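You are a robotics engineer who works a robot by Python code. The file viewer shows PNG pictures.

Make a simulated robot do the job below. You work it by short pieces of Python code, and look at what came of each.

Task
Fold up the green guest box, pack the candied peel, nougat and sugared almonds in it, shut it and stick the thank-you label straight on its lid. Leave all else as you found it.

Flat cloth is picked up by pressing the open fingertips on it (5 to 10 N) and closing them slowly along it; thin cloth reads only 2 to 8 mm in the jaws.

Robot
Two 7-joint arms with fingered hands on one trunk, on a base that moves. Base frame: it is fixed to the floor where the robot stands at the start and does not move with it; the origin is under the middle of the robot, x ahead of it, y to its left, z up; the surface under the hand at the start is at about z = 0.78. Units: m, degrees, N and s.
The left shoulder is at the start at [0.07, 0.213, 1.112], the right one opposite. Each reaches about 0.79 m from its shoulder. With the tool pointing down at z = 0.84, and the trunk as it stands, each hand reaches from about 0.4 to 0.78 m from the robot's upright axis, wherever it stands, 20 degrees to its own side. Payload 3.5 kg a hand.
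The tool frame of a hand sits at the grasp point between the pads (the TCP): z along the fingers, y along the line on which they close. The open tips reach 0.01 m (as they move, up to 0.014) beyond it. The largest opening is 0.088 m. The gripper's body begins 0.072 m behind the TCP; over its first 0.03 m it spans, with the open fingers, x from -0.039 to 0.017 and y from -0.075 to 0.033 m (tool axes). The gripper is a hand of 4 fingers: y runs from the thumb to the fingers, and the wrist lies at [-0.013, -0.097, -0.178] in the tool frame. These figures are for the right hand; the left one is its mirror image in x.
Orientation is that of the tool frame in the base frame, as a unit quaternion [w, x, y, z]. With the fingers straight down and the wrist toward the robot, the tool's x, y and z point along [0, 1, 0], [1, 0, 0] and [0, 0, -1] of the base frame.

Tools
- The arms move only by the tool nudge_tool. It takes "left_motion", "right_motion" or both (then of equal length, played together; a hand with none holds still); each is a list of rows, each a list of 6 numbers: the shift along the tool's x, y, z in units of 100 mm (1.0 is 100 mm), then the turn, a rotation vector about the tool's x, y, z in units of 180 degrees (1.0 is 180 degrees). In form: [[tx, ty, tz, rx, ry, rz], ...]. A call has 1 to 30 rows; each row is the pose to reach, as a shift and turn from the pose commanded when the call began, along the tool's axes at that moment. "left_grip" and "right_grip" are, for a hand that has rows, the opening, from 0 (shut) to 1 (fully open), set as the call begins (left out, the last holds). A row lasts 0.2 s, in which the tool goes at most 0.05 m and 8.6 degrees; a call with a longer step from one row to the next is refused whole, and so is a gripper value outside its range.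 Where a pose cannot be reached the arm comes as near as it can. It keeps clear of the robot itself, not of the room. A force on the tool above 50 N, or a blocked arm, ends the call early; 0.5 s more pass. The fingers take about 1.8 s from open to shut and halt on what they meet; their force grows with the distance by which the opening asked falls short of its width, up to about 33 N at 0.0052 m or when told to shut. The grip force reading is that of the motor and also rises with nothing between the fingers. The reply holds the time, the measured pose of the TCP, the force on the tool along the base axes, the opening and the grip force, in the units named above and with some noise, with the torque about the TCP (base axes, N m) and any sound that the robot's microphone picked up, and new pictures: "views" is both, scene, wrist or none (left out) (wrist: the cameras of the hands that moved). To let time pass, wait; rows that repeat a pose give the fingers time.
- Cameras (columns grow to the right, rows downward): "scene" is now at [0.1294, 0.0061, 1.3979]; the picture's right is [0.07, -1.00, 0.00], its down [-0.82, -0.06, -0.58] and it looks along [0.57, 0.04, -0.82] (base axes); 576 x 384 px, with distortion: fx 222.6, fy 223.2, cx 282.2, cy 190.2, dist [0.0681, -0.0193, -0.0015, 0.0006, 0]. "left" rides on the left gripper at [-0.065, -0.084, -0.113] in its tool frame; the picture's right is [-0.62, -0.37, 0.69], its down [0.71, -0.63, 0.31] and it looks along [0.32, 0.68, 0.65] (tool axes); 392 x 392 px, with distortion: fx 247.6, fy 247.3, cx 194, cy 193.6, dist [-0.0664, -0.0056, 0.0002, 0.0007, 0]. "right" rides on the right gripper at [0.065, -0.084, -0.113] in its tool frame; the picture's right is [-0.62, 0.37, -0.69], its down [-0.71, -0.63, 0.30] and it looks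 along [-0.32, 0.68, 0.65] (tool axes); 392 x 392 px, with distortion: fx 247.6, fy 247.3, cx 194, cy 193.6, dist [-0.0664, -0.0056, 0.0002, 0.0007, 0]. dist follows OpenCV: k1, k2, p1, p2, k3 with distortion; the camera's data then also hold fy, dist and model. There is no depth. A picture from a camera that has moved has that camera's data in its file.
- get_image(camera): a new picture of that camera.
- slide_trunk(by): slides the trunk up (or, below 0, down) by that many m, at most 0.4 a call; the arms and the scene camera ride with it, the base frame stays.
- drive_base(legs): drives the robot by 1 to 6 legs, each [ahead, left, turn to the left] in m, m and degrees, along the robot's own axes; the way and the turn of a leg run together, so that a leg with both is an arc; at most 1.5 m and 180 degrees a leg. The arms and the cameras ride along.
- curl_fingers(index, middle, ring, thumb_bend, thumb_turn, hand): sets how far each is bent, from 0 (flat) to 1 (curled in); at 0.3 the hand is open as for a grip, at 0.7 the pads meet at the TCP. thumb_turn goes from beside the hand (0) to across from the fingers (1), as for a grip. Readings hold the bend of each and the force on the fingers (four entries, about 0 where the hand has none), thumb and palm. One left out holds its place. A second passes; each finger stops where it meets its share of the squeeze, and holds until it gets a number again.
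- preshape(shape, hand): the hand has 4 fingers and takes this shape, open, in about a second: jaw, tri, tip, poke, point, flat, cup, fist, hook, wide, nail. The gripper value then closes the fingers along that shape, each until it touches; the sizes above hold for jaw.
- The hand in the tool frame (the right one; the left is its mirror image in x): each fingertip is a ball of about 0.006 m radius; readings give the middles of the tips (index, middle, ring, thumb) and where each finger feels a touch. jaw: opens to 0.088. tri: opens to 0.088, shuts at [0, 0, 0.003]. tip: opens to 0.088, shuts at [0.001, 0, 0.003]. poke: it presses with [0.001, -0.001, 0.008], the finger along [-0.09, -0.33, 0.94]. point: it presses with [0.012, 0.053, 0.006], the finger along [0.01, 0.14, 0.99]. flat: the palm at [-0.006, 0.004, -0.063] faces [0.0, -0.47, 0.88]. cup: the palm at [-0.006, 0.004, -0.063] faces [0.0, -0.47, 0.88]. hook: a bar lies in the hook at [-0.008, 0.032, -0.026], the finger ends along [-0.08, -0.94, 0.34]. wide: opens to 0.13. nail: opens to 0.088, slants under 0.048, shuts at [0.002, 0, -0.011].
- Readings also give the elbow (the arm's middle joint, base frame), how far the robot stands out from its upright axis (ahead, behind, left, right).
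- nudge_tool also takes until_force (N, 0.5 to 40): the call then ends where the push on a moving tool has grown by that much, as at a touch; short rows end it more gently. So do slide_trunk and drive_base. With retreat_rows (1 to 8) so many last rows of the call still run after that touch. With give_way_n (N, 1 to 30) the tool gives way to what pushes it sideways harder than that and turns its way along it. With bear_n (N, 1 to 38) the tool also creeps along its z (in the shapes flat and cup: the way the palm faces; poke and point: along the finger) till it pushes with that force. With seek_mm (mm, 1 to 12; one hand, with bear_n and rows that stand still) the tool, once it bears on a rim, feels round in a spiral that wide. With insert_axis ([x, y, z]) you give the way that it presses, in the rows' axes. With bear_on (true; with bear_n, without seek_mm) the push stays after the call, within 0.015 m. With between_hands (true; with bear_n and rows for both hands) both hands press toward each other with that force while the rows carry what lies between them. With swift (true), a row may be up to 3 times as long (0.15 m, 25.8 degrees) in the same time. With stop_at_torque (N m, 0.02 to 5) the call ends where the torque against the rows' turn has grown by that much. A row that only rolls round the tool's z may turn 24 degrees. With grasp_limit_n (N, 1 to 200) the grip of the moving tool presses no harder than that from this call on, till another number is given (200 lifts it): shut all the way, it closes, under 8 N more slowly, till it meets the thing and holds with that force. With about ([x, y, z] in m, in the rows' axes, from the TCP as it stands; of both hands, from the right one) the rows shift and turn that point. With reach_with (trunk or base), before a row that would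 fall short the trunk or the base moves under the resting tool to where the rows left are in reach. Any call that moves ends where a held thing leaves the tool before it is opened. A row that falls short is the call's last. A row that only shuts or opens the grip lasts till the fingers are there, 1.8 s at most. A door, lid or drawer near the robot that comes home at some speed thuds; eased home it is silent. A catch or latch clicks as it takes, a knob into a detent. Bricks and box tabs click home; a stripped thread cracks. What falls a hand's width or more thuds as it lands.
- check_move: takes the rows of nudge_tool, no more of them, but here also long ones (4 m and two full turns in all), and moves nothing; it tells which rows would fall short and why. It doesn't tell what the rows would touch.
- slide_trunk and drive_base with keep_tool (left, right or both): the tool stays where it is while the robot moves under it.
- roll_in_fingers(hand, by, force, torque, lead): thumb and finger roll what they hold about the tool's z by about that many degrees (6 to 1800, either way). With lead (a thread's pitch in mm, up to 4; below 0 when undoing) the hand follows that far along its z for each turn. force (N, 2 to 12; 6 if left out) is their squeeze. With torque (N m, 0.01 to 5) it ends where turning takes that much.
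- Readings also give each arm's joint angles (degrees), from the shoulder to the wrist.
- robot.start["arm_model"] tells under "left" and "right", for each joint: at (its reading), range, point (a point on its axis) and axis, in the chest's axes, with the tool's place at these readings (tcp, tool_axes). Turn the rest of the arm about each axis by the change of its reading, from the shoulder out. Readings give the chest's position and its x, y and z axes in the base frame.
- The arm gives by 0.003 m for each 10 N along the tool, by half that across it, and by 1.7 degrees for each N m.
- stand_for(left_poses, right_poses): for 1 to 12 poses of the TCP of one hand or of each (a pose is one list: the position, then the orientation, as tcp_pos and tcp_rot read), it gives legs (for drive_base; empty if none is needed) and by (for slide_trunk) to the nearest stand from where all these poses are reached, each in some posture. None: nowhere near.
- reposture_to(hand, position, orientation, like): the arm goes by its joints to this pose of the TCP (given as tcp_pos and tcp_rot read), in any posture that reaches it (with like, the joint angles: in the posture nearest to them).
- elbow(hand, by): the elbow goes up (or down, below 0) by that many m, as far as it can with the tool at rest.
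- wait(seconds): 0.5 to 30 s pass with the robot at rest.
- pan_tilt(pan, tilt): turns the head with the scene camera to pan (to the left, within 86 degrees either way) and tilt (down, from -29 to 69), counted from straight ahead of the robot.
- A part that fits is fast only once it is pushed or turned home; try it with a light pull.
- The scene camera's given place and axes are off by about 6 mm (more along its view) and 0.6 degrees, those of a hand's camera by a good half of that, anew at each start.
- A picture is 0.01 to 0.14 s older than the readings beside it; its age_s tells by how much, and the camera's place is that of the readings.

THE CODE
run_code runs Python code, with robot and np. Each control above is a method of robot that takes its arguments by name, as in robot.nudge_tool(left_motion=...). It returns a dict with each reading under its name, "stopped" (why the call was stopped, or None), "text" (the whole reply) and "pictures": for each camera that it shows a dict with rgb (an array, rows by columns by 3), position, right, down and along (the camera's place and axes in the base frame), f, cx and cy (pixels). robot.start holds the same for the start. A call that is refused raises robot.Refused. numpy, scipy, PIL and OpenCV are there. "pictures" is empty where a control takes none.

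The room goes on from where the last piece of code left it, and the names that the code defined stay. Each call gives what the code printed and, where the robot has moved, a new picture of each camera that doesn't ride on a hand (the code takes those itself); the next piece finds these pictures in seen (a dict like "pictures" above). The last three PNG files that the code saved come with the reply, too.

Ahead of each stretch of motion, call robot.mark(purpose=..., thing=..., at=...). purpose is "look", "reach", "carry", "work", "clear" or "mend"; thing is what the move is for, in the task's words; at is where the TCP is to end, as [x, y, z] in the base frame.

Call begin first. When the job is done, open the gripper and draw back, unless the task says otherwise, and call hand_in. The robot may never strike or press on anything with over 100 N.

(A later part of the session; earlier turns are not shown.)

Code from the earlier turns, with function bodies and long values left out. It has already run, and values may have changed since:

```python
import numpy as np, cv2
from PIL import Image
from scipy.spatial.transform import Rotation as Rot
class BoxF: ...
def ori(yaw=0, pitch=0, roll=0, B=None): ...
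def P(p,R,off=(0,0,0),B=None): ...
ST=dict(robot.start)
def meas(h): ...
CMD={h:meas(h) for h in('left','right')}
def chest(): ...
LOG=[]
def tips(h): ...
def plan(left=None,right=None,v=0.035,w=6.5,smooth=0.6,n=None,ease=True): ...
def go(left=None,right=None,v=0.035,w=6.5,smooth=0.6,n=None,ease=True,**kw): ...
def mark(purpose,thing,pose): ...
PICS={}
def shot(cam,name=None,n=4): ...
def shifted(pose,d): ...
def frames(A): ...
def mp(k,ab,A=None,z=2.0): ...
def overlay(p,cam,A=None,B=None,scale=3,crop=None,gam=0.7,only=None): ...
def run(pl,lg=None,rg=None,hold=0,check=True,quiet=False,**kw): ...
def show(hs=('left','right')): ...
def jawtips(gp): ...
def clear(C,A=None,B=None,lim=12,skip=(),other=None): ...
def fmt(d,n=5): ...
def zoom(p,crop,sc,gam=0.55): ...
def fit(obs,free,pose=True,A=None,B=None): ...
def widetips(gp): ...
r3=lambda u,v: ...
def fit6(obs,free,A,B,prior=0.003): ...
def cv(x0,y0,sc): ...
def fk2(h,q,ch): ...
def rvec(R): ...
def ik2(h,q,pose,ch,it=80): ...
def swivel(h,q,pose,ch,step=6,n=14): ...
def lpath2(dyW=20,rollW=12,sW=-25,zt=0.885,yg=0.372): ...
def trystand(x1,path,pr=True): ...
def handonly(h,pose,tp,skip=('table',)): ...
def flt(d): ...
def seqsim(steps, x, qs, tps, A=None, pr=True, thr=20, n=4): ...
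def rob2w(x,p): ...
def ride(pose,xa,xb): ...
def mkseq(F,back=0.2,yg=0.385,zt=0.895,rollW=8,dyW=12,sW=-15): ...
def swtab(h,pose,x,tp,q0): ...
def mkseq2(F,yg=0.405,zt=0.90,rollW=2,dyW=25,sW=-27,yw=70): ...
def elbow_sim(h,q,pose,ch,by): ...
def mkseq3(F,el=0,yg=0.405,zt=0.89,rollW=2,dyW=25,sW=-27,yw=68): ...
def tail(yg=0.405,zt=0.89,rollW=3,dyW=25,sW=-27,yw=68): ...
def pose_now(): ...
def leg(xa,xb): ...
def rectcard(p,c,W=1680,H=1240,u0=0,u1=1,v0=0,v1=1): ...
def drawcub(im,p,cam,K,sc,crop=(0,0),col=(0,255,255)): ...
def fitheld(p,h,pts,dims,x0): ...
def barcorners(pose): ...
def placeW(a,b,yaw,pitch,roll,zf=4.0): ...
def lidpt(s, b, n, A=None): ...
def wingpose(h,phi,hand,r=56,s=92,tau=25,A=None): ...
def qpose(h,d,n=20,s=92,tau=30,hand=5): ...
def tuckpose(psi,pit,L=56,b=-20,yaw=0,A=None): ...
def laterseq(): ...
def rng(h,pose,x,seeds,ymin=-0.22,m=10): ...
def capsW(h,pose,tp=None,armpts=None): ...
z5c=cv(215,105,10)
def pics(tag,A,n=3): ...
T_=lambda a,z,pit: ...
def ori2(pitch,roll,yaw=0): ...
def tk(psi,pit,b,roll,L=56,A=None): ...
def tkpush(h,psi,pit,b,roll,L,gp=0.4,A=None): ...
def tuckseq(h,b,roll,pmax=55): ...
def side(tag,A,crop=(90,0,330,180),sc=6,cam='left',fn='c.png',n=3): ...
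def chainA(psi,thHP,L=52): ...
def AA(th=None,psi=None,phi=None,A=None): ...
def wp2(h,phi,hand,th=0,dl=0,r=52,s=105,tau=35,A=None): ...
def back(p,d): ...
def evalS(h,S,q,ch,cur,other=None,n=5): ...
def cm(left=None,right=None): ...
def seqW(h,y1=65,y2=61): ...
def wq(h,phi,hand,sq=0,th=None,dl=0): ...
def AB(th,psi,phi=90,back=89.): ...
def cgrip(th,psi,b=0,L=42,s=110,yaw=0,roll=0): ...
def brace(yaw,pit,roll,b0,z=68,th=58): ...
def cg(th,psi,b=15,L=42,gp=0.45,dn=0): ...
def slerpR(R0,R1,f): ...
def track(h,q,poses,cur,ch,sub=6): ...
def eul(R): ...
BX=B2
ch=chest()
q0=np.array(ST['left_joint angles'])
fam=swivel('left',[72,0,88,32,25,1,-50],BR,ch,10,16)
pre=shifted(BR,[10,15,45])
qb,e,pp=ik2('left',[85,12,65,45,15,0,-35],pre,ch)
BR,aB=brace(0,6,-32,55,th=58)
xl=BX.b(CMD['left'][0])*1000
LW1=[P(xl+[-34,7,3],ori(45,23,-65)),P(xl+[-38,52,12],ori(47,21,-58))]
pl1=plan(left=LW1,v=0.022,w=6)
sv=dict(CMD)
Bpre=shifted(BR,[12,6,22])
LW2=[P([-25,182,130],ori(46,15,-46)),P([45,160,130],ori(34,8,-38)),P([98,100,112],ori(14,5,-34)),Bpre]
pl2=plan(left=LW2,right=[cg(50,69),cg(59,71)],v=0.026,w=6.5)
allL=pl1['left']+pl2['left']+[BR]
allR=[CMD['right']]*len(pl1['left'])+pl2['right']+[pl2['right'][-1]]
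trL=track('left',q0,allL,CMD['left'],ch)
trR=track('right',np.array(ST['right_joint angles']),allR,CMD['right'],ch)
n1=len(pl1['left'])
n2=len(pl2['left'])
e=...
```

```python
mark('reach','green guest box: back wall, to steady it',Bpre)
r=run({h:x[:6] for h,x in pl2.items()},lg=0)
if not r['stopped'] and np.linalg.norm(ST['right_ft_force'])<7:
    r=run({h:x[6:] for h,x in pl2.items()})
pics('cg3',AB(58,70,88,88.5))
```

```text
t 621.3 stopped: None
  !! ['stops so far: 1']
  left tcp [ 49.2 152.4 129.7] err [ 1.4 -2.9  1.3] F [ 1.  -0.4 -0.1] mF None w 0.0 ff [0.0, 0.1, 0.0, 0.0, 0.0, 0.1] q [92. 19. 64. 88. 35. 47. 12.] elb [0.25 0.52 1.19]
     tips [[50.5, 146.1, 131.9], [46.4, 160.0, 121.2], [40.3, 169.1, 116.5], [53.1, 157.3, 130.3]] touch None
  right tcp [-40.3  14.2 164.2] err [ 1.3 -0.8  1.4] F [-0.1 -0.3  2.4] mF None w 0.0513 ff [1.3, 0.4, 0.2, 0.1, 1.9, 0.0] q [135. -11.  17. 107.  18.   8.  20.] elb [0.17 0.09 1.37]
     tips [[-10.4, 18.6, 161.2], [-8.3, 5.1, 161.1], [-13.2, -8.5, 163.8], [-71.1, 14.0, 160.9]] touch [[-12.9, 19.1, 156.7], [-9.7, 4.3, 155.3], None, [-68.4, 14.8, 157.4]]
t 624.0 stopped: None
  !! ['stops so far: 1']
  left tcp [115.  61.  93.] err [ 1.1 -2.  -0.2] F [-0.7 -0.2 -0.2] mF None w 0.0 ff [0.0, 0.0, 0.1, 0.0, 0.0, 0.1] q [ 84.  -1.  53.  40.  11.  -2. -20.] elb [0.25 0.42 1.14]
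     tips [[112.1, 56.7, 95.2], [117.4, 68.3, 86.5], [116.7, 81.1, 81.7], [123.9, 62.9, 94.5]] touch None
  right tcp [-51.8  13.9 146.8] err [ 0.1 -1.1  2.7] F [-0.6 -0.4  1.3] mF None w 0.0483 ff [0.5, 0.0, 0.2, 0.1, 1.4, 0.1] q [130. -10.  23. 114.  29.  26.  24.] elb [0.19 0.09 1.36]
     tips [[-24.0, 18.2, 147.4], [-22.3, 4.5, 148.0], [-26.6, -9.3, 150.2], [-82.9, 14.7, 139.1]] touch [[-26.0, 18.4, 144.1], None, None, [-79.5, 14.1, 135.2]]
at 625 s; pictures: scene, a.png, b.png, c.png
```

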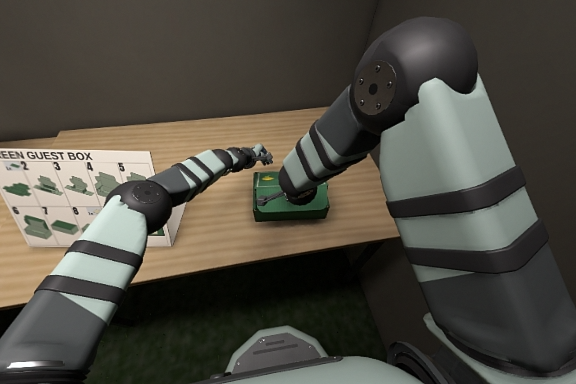

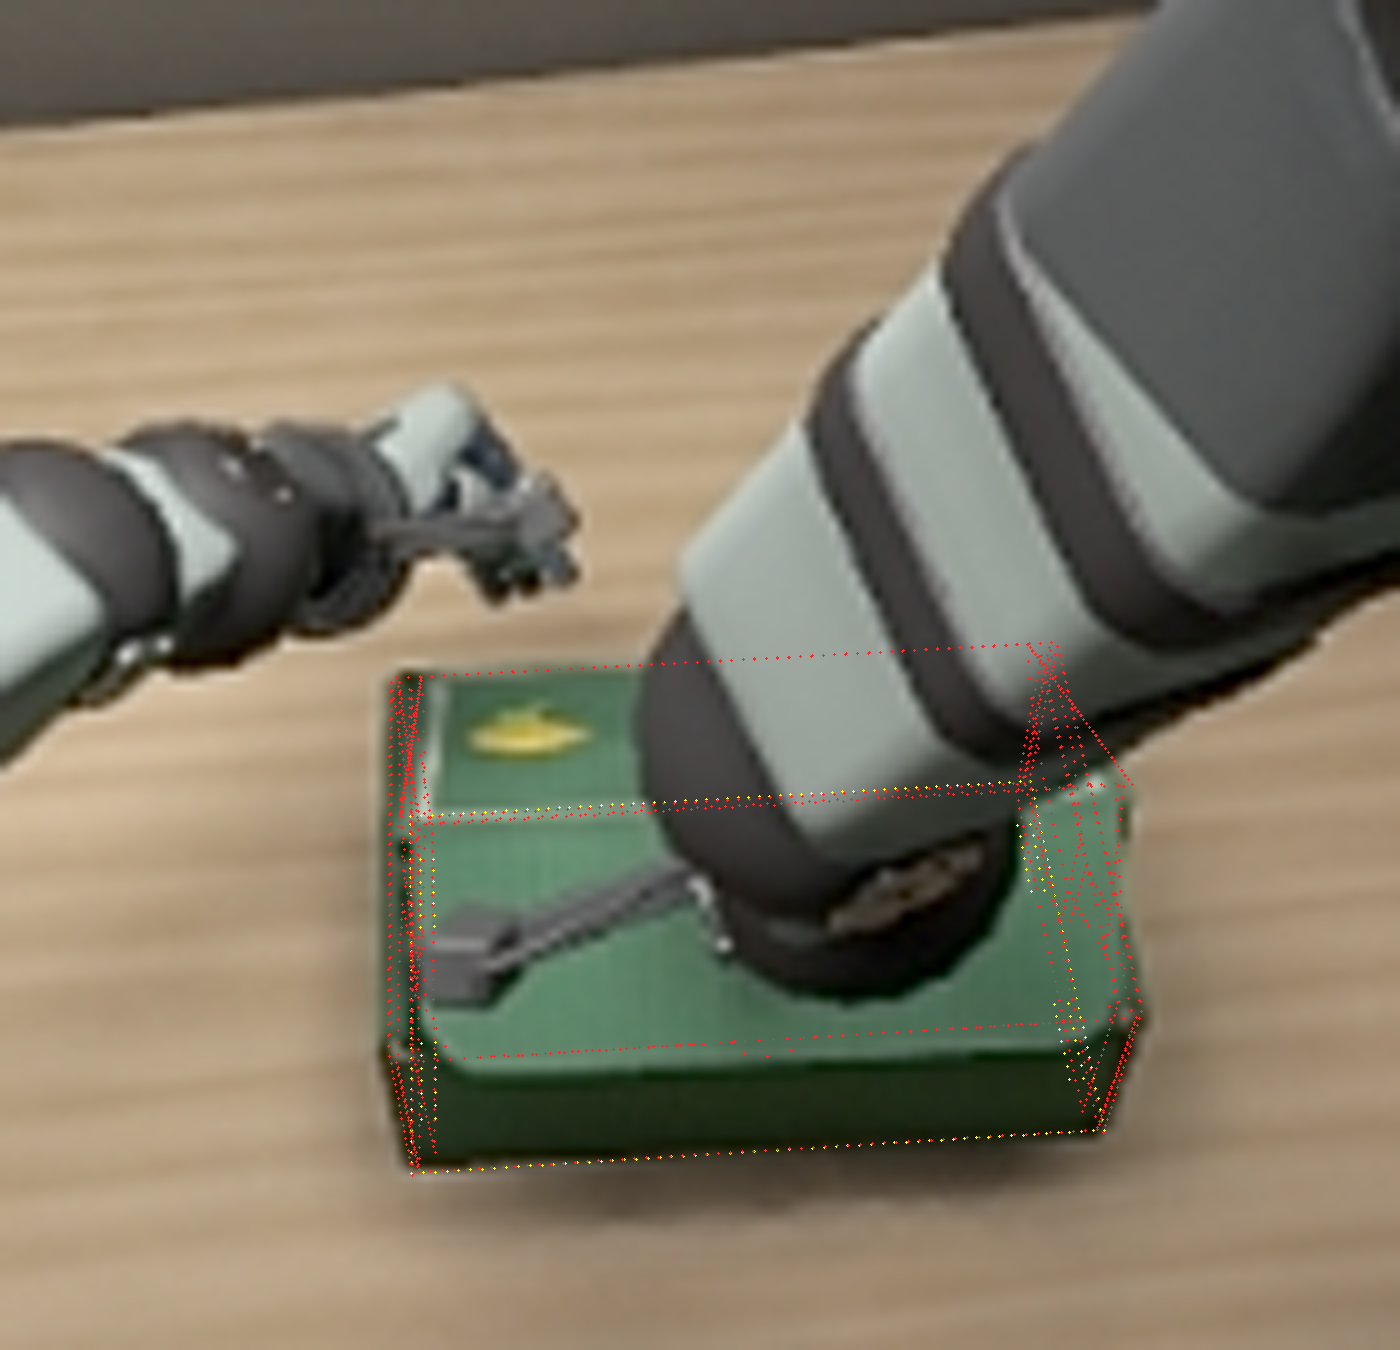

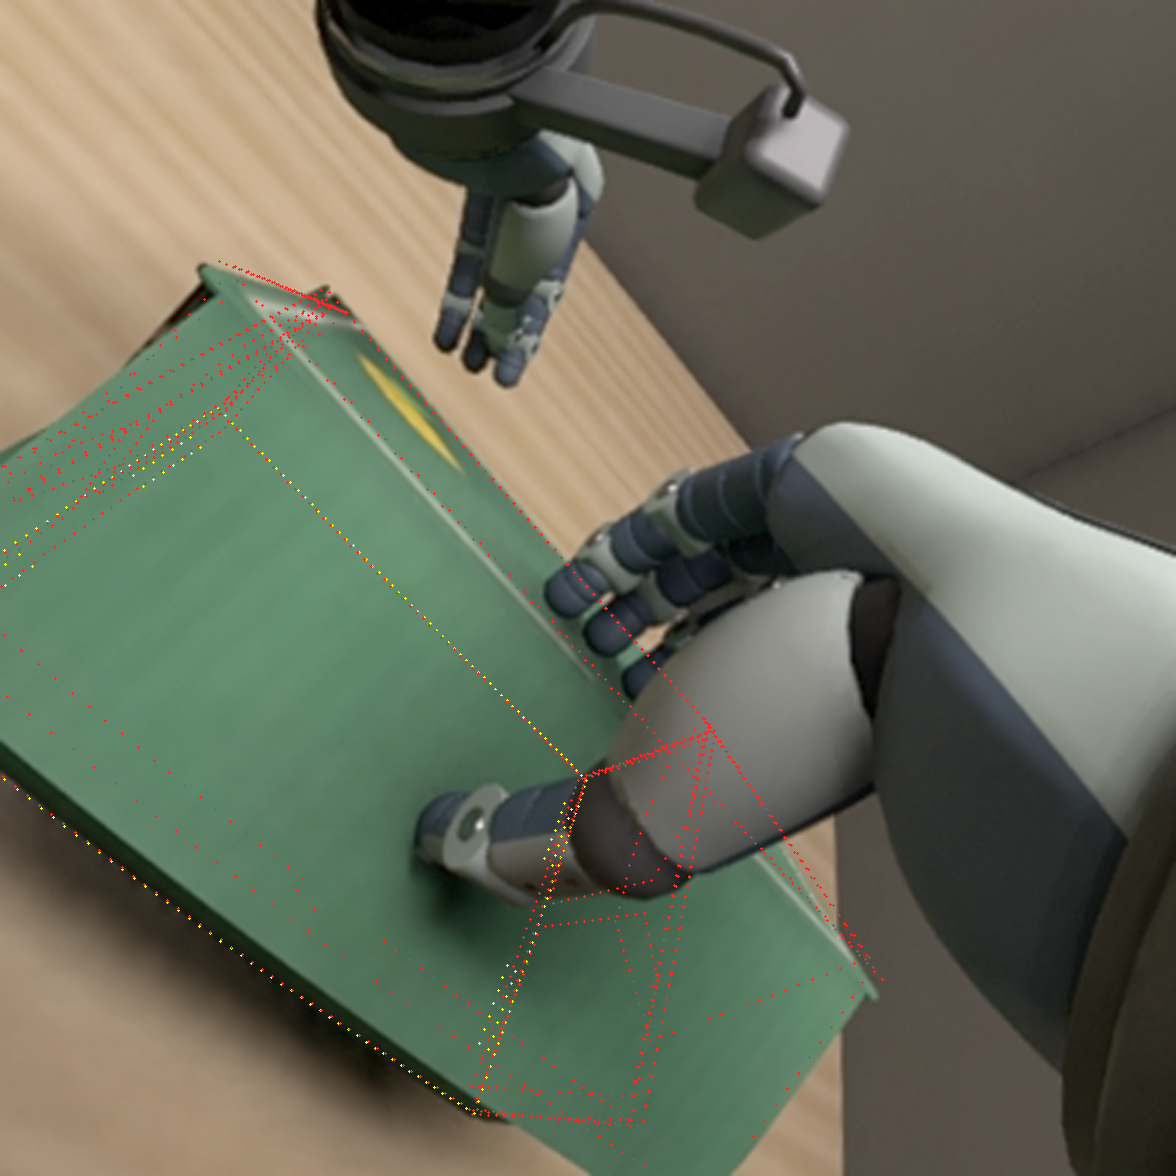

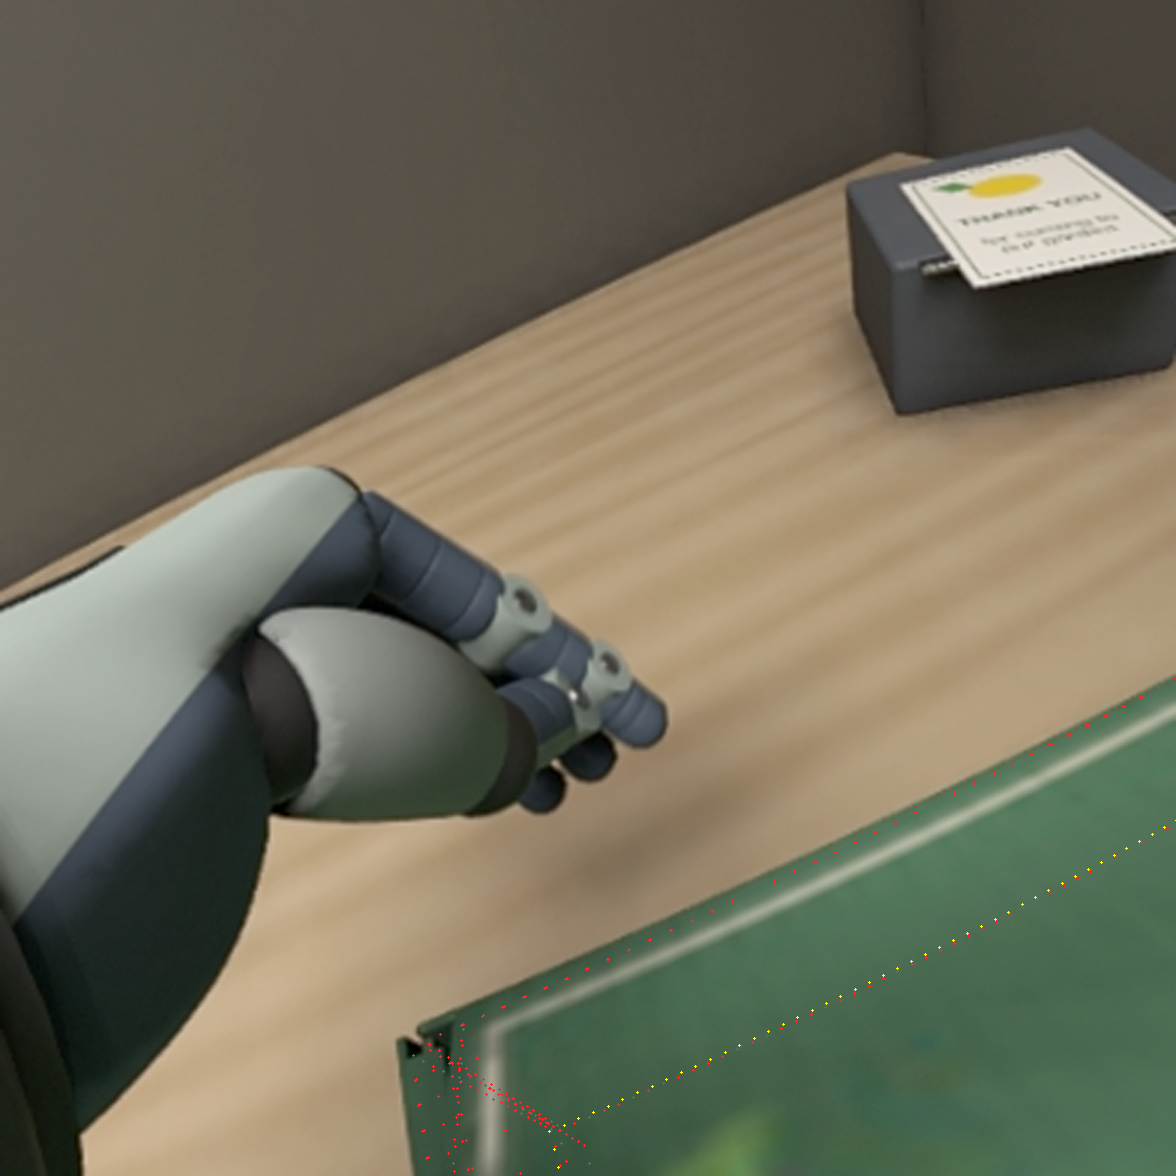

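```python
for L_ in LOG[-6:]: print(L_['time_s'],L_['right_grip_width'],L_['right_gripper_force'],L_['right_bend'],(np.array(L_['right_fingertips'])*1000).round(1).tolist(),L_['right_finger forces'])
print((np.array(ST['left_fingertips'])*1000).round(1).tolist(),ST['left_bend'])
pl_=PICS['l_cg3']; ps=PICS['s_cg3']; pr=PICS['r_cg3']
obs=[(pr,'right','lid',(305,109,-1),r3(203,266)),(pr,'right','lid',(305,-109,-1),r3(877,998)),(pr,'right','back',(156,117.5,-1),r3(327,287)),(pl_,'left','back',(156,117.5,-1),r3(420,1030)),
(ps,'scene','base',(-77,118,0),z5c(408,1170)),(ps,'scene','base',(-77,-118,0),z5c(1104,1134)),(ps,'scene','tuck',(375,89,0),z5c(465,1074)),(ps,'scene','tuck',(375,-89,0),z5c(1075,1046))]
ANG=AB(59,72,88,88.5)
A2,B2=fit(obs,['lid','tuck'])
for nm,X in(('idx',tips('right')[0]),('thumb',tips('right')[3])):
    for k in('lid','tuck'):
        T=frames(A2)[k]; print(nm,k,(np.linalg.inv(T)@np.r_[B2.b(X)*1000,1])[:3].round(1))
```

```text
610.5 0.0409 0.1 [0.5, 0.49, 0.49, 0.55, 1.0] [[4.6, 27.9, 3.0], [-8.9, 30.1, 2.5], [-23.1, 29.4, -0.1], [0.0, -27.9, 2.6]] [0.1, 0.1, 0.1, 0.0, 0.1, 0.0]
614.3 0.0583 0.0 [0.44, 0.43, 0.43, 0.43, 0.99] [[4.6, 35.3, 2.7], [-9.8, 35.6, 2.2], [-23.2, 36.2, 0.5], [-0.3, -36.0, 3.2]] [0.0, 0.1, 0.0, 0.0, 0.0, 0.1]
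615.8 0.0586 0.1 [0.44, 0.43, 0.43, 0.43, 0.99] [[4.6, 35.3, 2.7], [-9.8, 35.6, 2.2], [-23.2, 36.2, 0.5], [-0.2, -35.2, 2.5]] [0.0, 0.0, 0.1, 0.1, 1.0, 0.0]
619.6 0.0571 0.1 [0.44, 0.43, 0.43, 0.45, 0.99] [[4.6, 35.3, 2.7], [-9.8, 35.6, 2.2], [-23.2, 36.2, 0.5], [-0.2, -35.2, 2.5]] [0.0, 0.1, 0.0, 0.0, 0.8, 0.0]
621.3 0.0513 3.2 [0.48, 0.47, 0.51, 0.46, 1.0] [[4.6, 29.9, 2.6], [-8.9, 32.0, 2.7], [-22.5, 27.2, 0.0], [-0.3, -30.8, 3.7]] [1.3, 0.4, 0.2, 0.1, 1.9, 0.0]
624.0 0.0483 1.6 [0.5, 0.49, 0.53, 0.47, 0.99] [[4.4, 27.6, 3.5], [-9.3, 29.4, 3.1], [-23.1, 25.5, 0.2], [0.7, -31.9, 3.1]] [0.5, 0.0, 0.2, 0.1, 1.4, 0.1]
[[-4.8, -3.0, 0.1], [9.6, 2.2, 1.9], [23.0, 1.8, -0.9], [0.8, 9.1, -1.3]] [0.73, 0.71, 0.71, 0.7, 1.0]
fit {'lid': 61.3, 'tuck': 65.8} dpose [-2.5  0.4 -0.7] res [0.4 1.2 1.8 0.5 0.9 0.9 1.  0.1]
idx lid [276.7  17.5  -5.6]
idx tuck [286.9  17.5  24.4]
thumb lid [323.5  13.3  31.2]
thumb tuck [339.7  13.3  -3.2]
at 625 s; pictures: none, as the robot has not moved
```

```python
BX=BoxF(*(0.5*(B2.o+BX.o))[:2],-6.3,0.78); ANG=AB(60,70,88,88.5)
tpl=np.array(ST['left_fingertips'])*1000*np.array([-1,1,1])
Rb_=ori(0,6,-32); a=95.
for _ in range(5):
    p=P([a,56,66],Rb_); d=clear(capsW('left',p,tpl),ANG,None,40); a-=min(d.values())-1
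BR=P([a,56,66],Rb_); print(a,fmt(clear(capsW('left',BR,tpl),ANG,None,14),12))
GP=0.37
for th,psi in[(60,70),(60,90),(60,112),(70,110)]:
    p=cg(th,psi,14,37,GP); print(th,psi,cg.info,(BX.b(p[0])*1000).round(1),fmt(clear(capsW('right',p,widetips(GP)),AB(th,psi),None,12,(),capsW('left',BR,tpl)),12))
print((BX.b(CMD['right'][0])*1000).round(1),eul(CMD['right'][1]))
```

```text
93.9 back/th2:1 lid/th1:1 lid/th2:1 back/th1:2 back/idx3:4 lid/thenar:5 back/th3:8 back/thenar:9 back/ring3:10 lid/th3:10 back/mid3:10 lid/idx3:11
60 70 (124, 11) [-54.9  14.  145.8] tuck/th3:-0 lid/idx3:-0 lid/mid3:-0 lid/ring3:2 tuck/th2:9 other cam/idx1:11 lid/mid2:12 lid/idx2:12
60 90 (116, 18) [-47.9  14.  138.7] tuck/th3:-0 lid/idx3:-0 lid/mid3:-0 lid/ring3:2 tuck/th2:7 lid/mid2:11 lid/idx2:11 other cam/idx1:11
60 112 (102, 18) [-35.6  14.  131.5] tuck/th3:-0 lid/idx3:-0 lid/mid3:-0 lid/ring3:2 tuck/th2:3 tuck/th1:6 tuck/thenar:6 lid/thenar:7 lid/th1:7 other cam/idx1:8 lid/th2:10 lid/mid2:11
70 110 (103, 28) [-44.1  14.  111.3] tuck/th3:-0 lid/idx3:-0 lid/mid3:-0 lid/ring3:2 tuck/th2:3 tuck/th1:7 tuck/thenar:8 lid/thenar:9 lid/th1:9 lid/mid2:11 lid/idx2:11 lid/th2:11
[-50.8  14.5 144.1] [0. 0. 8.]
at 625 s; pictures: none, as the robot has not moved
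```

```python
Rb_=ori(0,5,-34); a=95.
for _ in range(5):
    p=P([a,58,66],Rb_); d=clear(capsW('left',p,tpl),ANG,None,40); a-=min(d.values())-0.5
BR=P([a,58,66],Rb_); print(a,fmt(clear(capsW('left',BR,tpl),ANG,None,14,(),capsW('right',cg(60,112,14,37,GP),widetips(GP))),8))
mark('reach','green guest box: back wall, to steady it',BR)
r=go(left=[shifted(BR,[8,0,3]),BR],v=0.01,hold=1)
assert not r['stopped']
T1=[cg(60,80,14,37,GP),cg(60.5,95,14,37,GP),cg(60.5,108,14,37,GP)]
mark('work','green guest box: tuck the flap in',T1[-1])
r=go(right=T1,v=0.005,w=3,rg=GP,hold=1); show(['left'])
pics('cg4',AB(60,100,88,89))
```

```text
93.10000000000001 back/th2:0 lid/th1:1 lid/th2:1 back/th1:2 back/idx3:4 lid/thenar:5 back/th3:7 back/thenar:8
t 627.5 stopped: None
  !! ['stops so far: 1']
  left tcp [93.7 58.4 66.5] err [0.6 0.4 0.5] F [-0.4  0.2  0.1] mF None w 0.0 ff [0.0, 0.0, 0.1, 0.0, 0.0, 0.0] q [ 82.   1.  53.  46.   7.   1. -20.] elb [0.25 0.43 1.13]
     tips [[93.1, 52.9, 67.4], [95.0, 64.0, 59.1], [95.4, 78.0, 54.5], [103.7, 61.7, 69.2]] touch None
t 629.8 stopped: None
  !! ['stops so far: 1']
  right tcp [-38.8  12.  132.6] err [-0.3 -2.   0.9] F [-3.9 -0.6  2. ] mF None w 0.0493 ff [0.0, 0.0, 0.0, 0.0, 4.4, 0.1] q [122.  -8.  27. 113.  44.  41.  30.] elb [0.21 0.08 1.32]
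     tips [[-9.3, 17.5, 139.3], [-10.0, 2.7, 138.9], [-10.2, -10.8, 142.0], [-68.7, 10.5, 120.7]] touch [None, None, None, [-64.4, 11.2, 117.4]]
t 629.8 stopped: None
  !! ['stops so far: 1']
  left tcp [94.2 58.4 66.5] err [1.1 0.4 0.5] F [2.8 0.4 1.5] mF None w 0.0 ff [0.0, 0.0, 0.1, 0.1, 0.0, 0.0] q [ 83.   1.  53.  46.   7.   1. -20.] elb [0.25 0.43 1.13]
     tips [[92.1, 51.6, 67.6], [95.1, 64.8, 61.2], [95.3, 76.5, 54.2], [106.1, 62.2, 70.5]] touch None
at 630 s; pictures: scene, a.png, b.png, c.png
```

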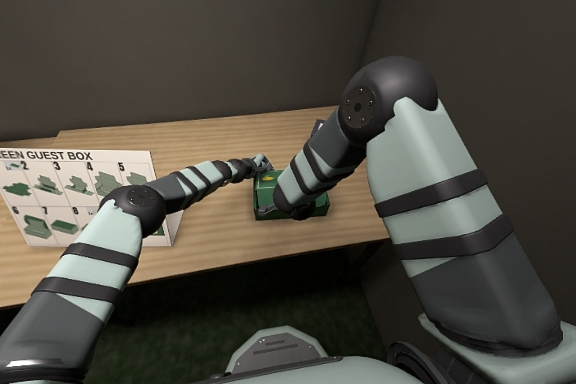

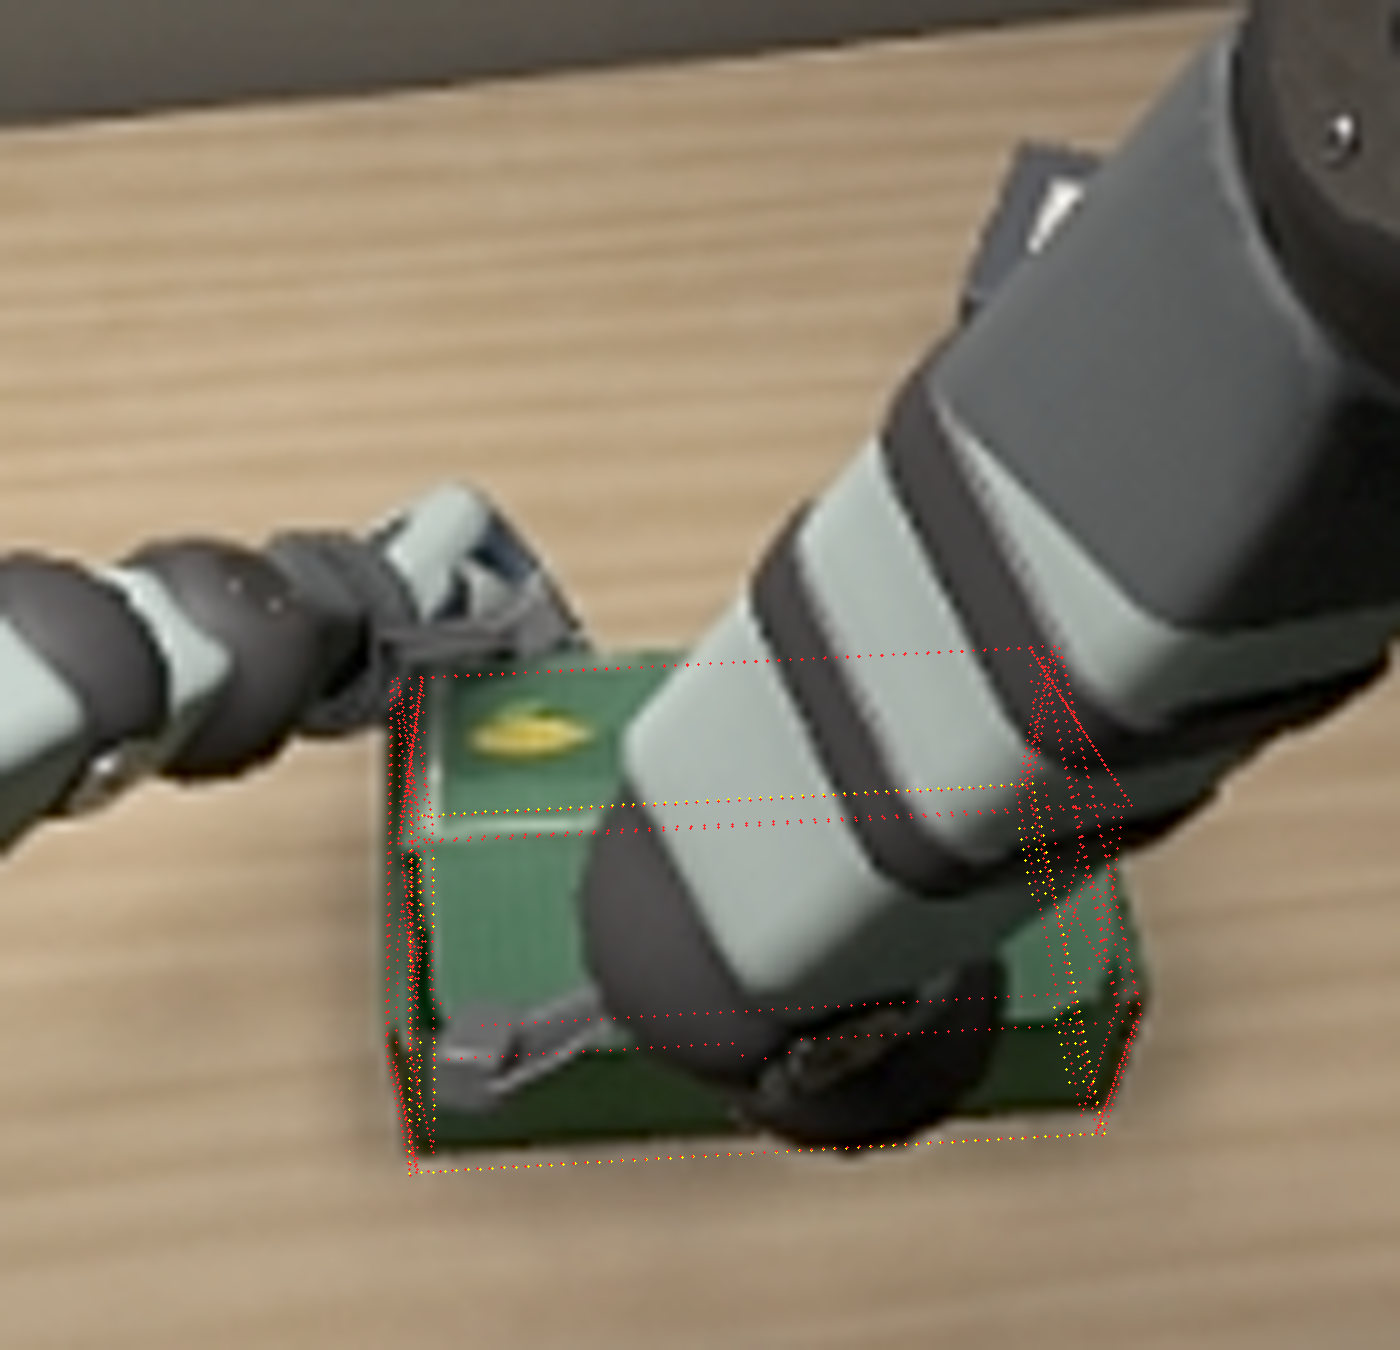

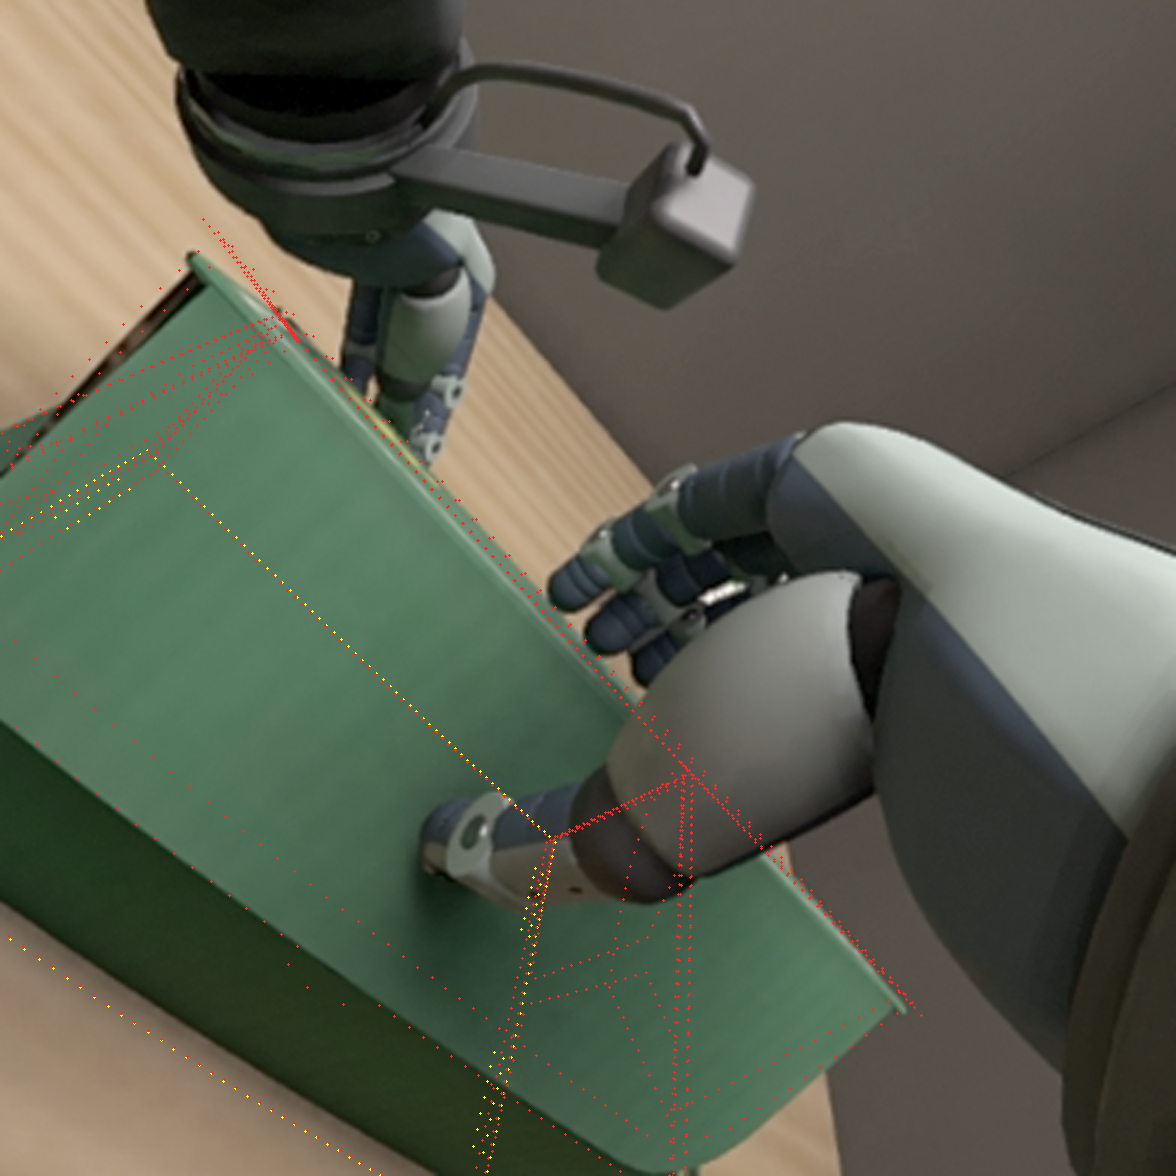

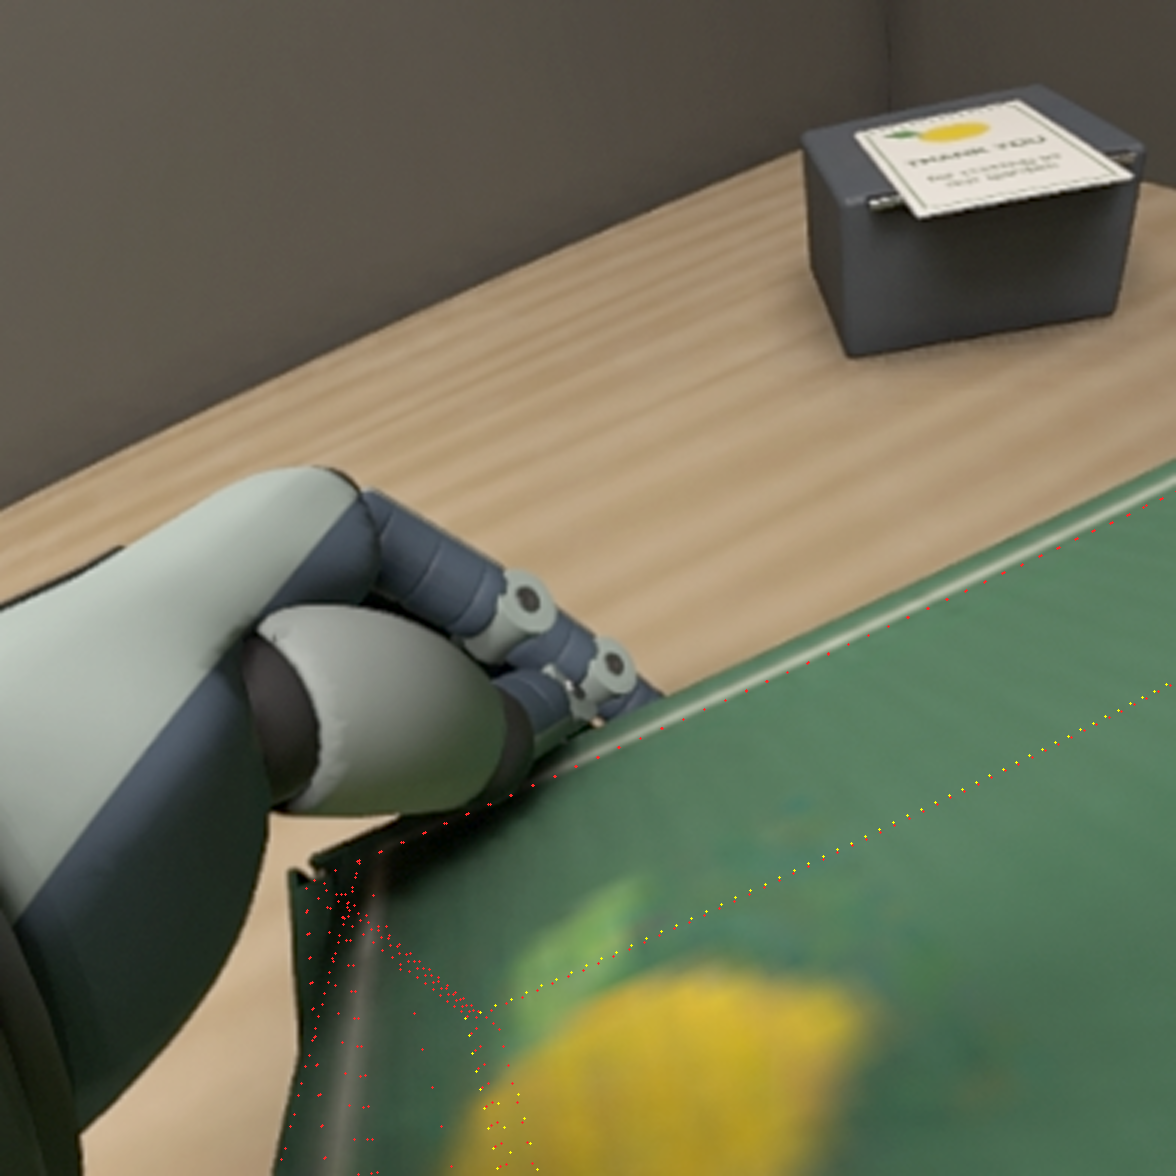

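```python
pl_=PICS['l_cg4']; ps=shot('scene','s_cg4b',8); pr=shot('right','r_cg4b',8)
Image.fromarray(zoom(ps,(245,185,335,230),16,0.45)).save('a.png')
Image.fromarray(zoom(pr,(170,330,320,392),9,0.45)).save('b.png')
obs=[(pr,'right','lid',(305,109,-1),r3(191,254)),(pr,'right','lid',(305,-109,-1),r3(905,1011)),(pl_,'left','back',(156,117.5,-1),r3(312,859)),
(ps,'scene','base',(-77,118,0),z5c(408,1156)),(ps,'scene','base',(-77,-118,0),z5c(1108,1111)),(ps,'scene','lid',(305,109,-1),z5c(403,845)),(pr,'right','tuck',(375,-89,0),r3(632,1172)),(pr,'right','tuck',(360,-104,0),r3(728,1160))]
ANG=AB(63,90,88,88.5)
A2,B2=fit(obs,['lid','tuck'])
T=frames(A2)['tuck']; print('thumb',(np.linalg.inv(T)@np.r_[B2.b(tips('right')[3])*1000,1])[:3].round(1),'idx',(np.linalg.inv(frames(A2)['lid'])@np.r_[B2.b(tips('right')[0])*1000,1])[:3].round(1))
print('tip outer/inner',mp('tuck',[(375,0)],A2,0).round(1),mp('tuck',[(375,0)],A2,3).round(1),'rim outer/inner',mp('front',[(-155,50)],A2,0).round(1),mp('front',[(-155,50)],A2,3).round(1))
```

```text
fit {'lid': 64.7, 'tuck': 91.0} dpose [ 2.9 -1.1  1. ] res [0.4 0.4 0.4 1.7 1.2 1.  2.2 2.5]
thumb [337.   12.8  -2.5] idx [263.7  18.8  -9.9]
tip outer/inner [[-85.8   0.   85.4]] [[-83.1   0.   84.1]] rim outer/inner [[-81.8  50.   79.4]] [[-78.8  50.   79.5]]
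at 630 s; pictures: a.png, b.png
```

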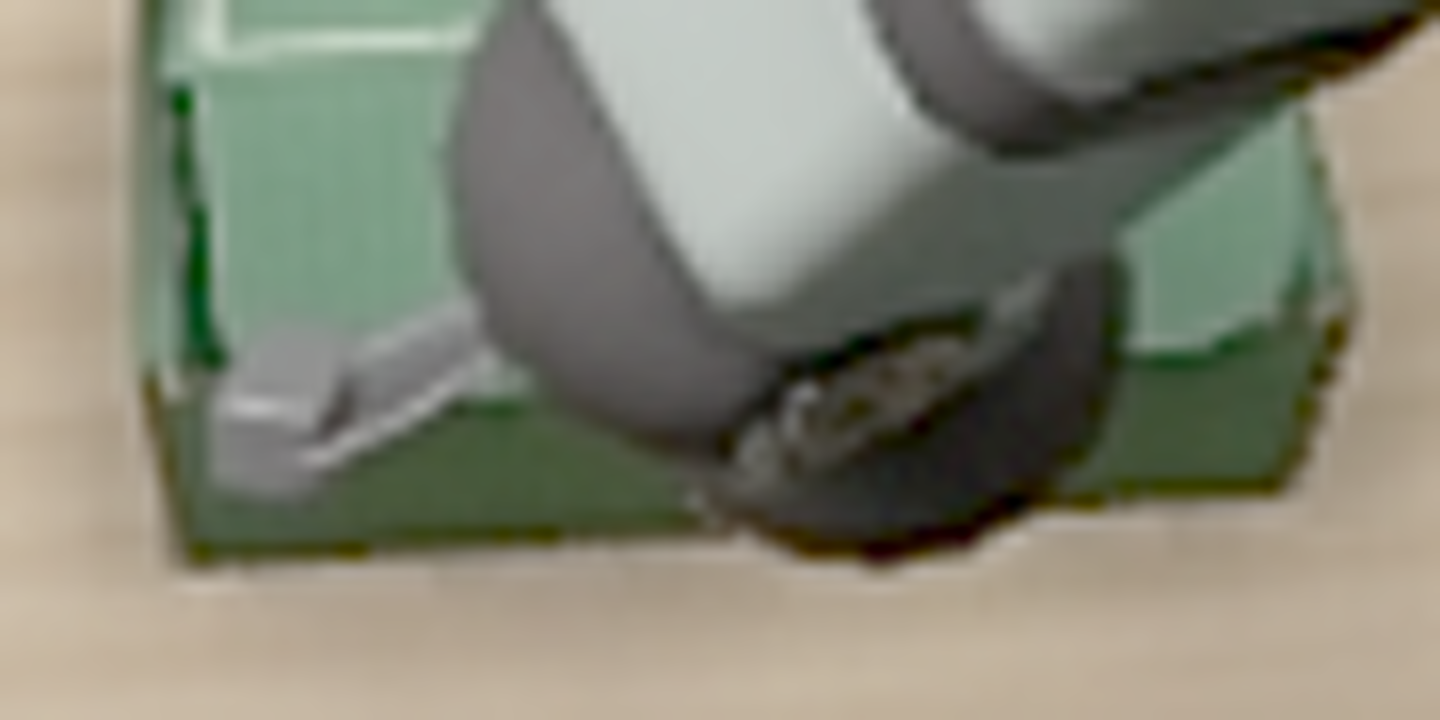

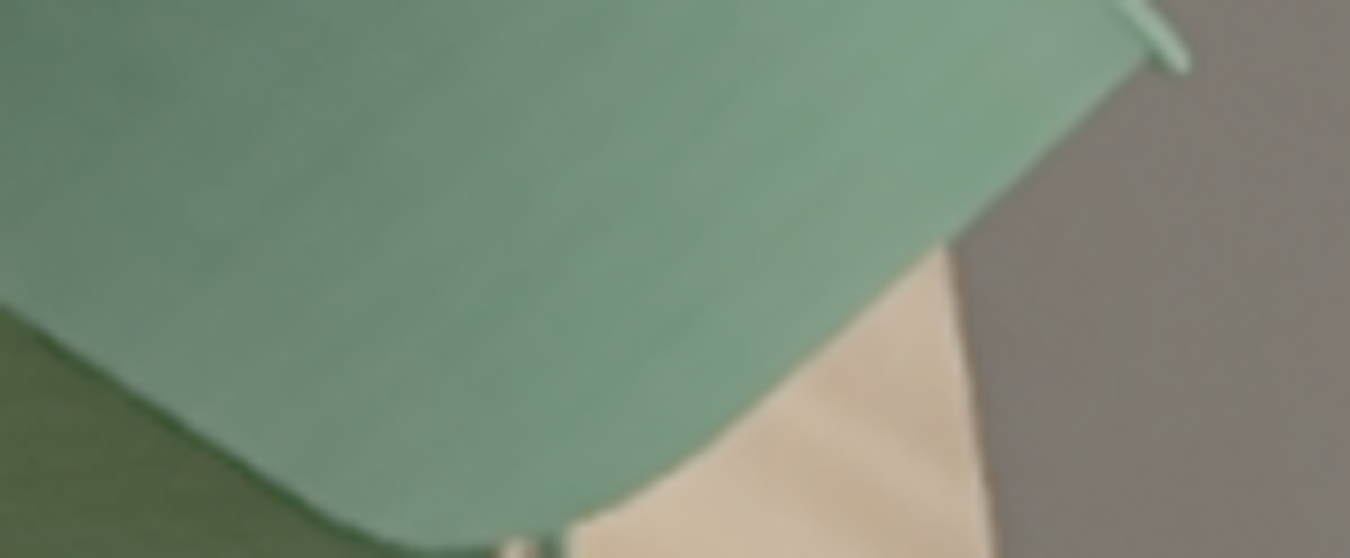

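```python
zb=cv(170,330,9); za=cv(245,185,16)
obs2=obs[:3]+[(ps,'scene','base',(-77,118,0),za(186,566)),(ps,'scene','base',(-77,-118,0),za(1290,492)),(ps,'scene','lid',(305,109,-1),za(162,72)),(ps,'scene','front',(-155,117.5),za(160,385)),(ps,'scene','front',(-155,-117.5),za(1335,305)),
(pr,'right','tuck',(375,-89,0),zb(385,548)),(pr,'right','tuck',(305,-104,0),zb(1145,62)),(ps,'scene','tuck',(375,-89,0),za(1205,350))]
A6,B6=fit6(obs2,['lid','tuck','back'],A2,B2,prior=0.05)
print(Rot.from_matrix(B6.R).as_euler('ZYX',degrees=True),(BX.b(B6.o)*1000).round(1))
for A_,B_ in((A6,B6),):
    print('thumb',(np.linalg.inv(frames(A_)['tuck'])@np.r_[B_.b(tips('right')[3])*1000,1])[:3].round(1),'idx',(np.linalg.inv(frames(A_)['lid'])@np.r_[B_.b(tips('right')[0])*1000,1])[:3].round(1))
    print('tip outer/inner',mp('tuck',[(375,0)],A_,0).round(1),mp('tuck',[(375,0)],A_,3).round(1),'rim outer/inner',mp('front',[(-155,50)],A_,0).round(1),mp('front',[(-155,50)],A_,3).round(1))
Image.fromarray(overlay(pr,'right',A6,B6,3)).save('b.png')
```

```text
fit {'lid': 61.0, 'tuck': 91.0, 'back': 92.8} o [0.4662 0.119  0.7806] res [0.3 0.4 0.1 0.6 0.6 0.9 0.1 0.3 0.3 0.6 0.4]
[-5.31949774  0.83214393 -0.15466964] [ 7.9 -1.1  0.6]
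thumb [337.   12.6  -2.9] idx [264.3  18.5 -10. ]
tip outer/inner [[-91.7   0.   83.4]] [[-89.    0.   82.2]] rim outer/inner [[-81.8  50.   79.4]] [[-78.8  50.   79.5]]
at 630 s; pictures: b.png
```

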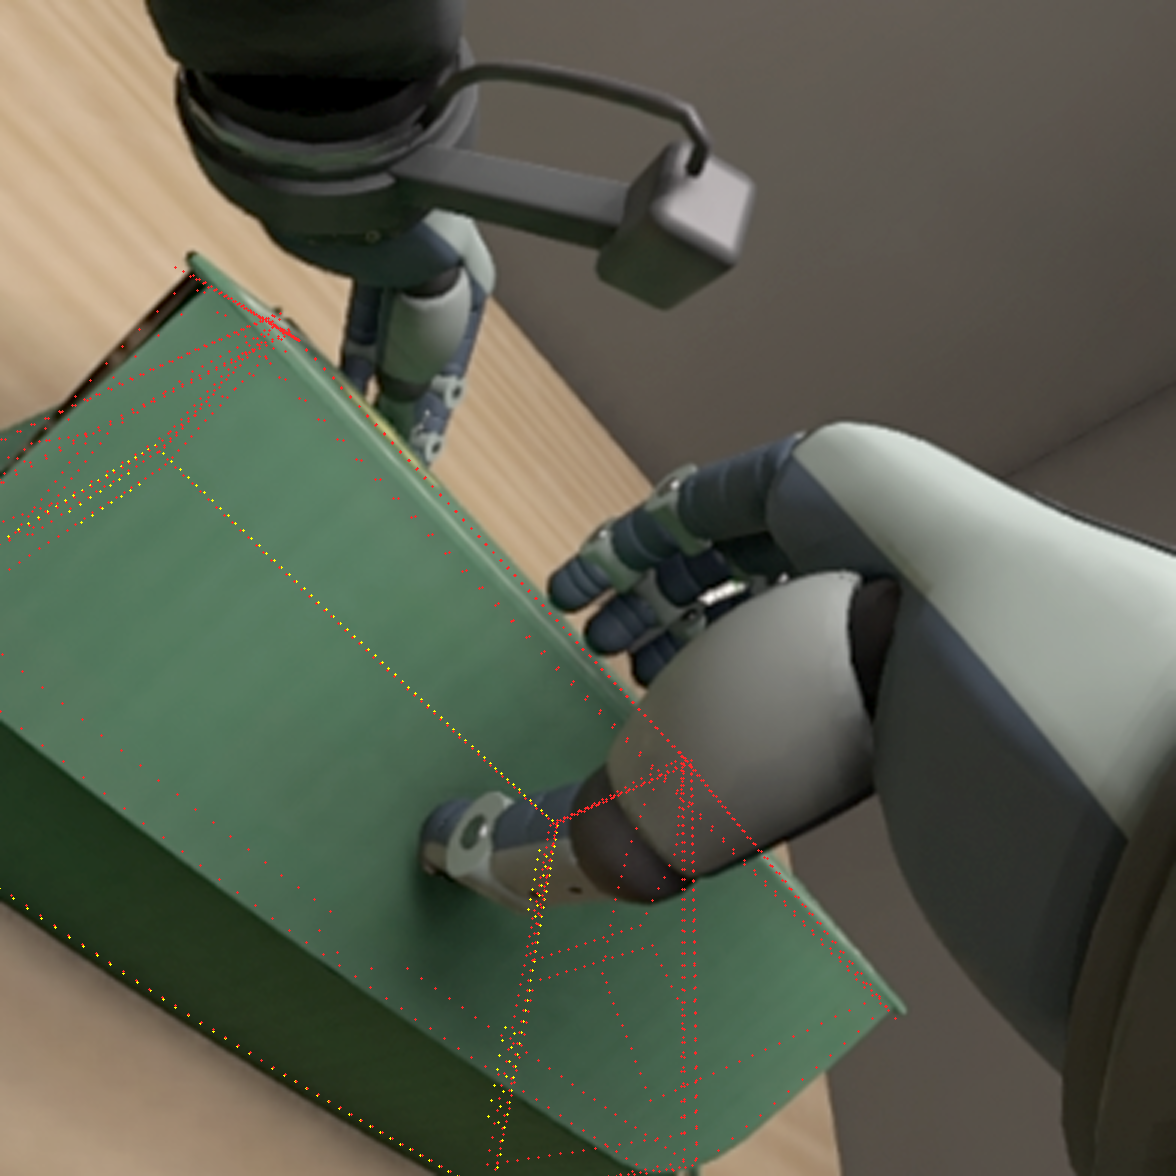

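```python
Bk=BX; tpr=np.array(ST['right_fingertips'])*1000; tpl=np.array(ST['left_fingertips'])*1000*np.array([-1,1,1])
def thumbpose(T,pit): return P(T,ori2(pit,0),tpr[3])
T0=BX.b(CMD['right'][0]+CMD['right'][1]@tpr[3]/1000)*1000; print(T0.round(1),eul(CMD['right'][1]))
CL=capsW('left',meas('left'),tpl)
for d,pit in[((0,0),18),((6,3.5),15),((12,3),12),((12,3),15)]:
    p=thumbpose(T0+[d[0],0,d[1]],pit); dd=clear(capsW('right',p,tpr),dict(A6,lid=A6['lid']-2.5*d[0]/12,tuck=91+15*d[0]/12),B6,14,(),CL); print(d,pit,fmt(dd,12))
cl=[c for c in CL if c[3]=='cam'][0]; print('left cam',(BX.b(cl[0])*1000).round(),[ (c[3],(BX.b(c[0])*1000).round()) for c in capsW('right',p,tpr) if c[3] in('idx1','palm')])
```

```text
[-68.3  12.4 119.5] [-0.  0. 19.]
(0, 0) 18 tuck/th3:-4 lid/mid3:2 tuck/th2:2 lid/idx3:3 lid/ring3:4 tuck/th1:12 lid/th1:13 lid/th2:13 lid/mid2:14 tuck/thenar:14 other cam/idx1:18
(6, 3.5) 15 tuck/th3:-5 tuck/th2:-0 lid/mid3:3 lid/idx3:4 lid/ring3:6 tuck/th1:6 lid/th2:7 lid/th1:8 tuck/thenar:10 lid/thenar:11 other cam/palm:14
(12, 3) 12 tuck/th3:-6 tuck/th2:-4 tuck/th1:-1 lid/th1:0 lid/mid3:1 lid/th2:1 lid/idx3:2 lid/ring3:4 lid/thenar:5 tuck/thenar:5 other cam/palm:12 lid/mid2:13
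(12, 3) 15 tuck/th3:-6 tuck/th2:-3 tuck/th1:1 lid/th1:2 lid/th2:3 lid/mid3:3 lid/idx3:4 lid/thenar:6 tuck/thenar:6 lid/ring3:6 other cam/palm:12
left cam [ -7.  64. 197.] [('idx1', array([-12.,  23., 192.])), ('palm', array([-18.,  20., 199.])), ('palm', array([-18.,   4., 199.])), ('palm', array([-18., -11., 199.]))]
at 630 s; pictures: none, as the robot has not moved
```

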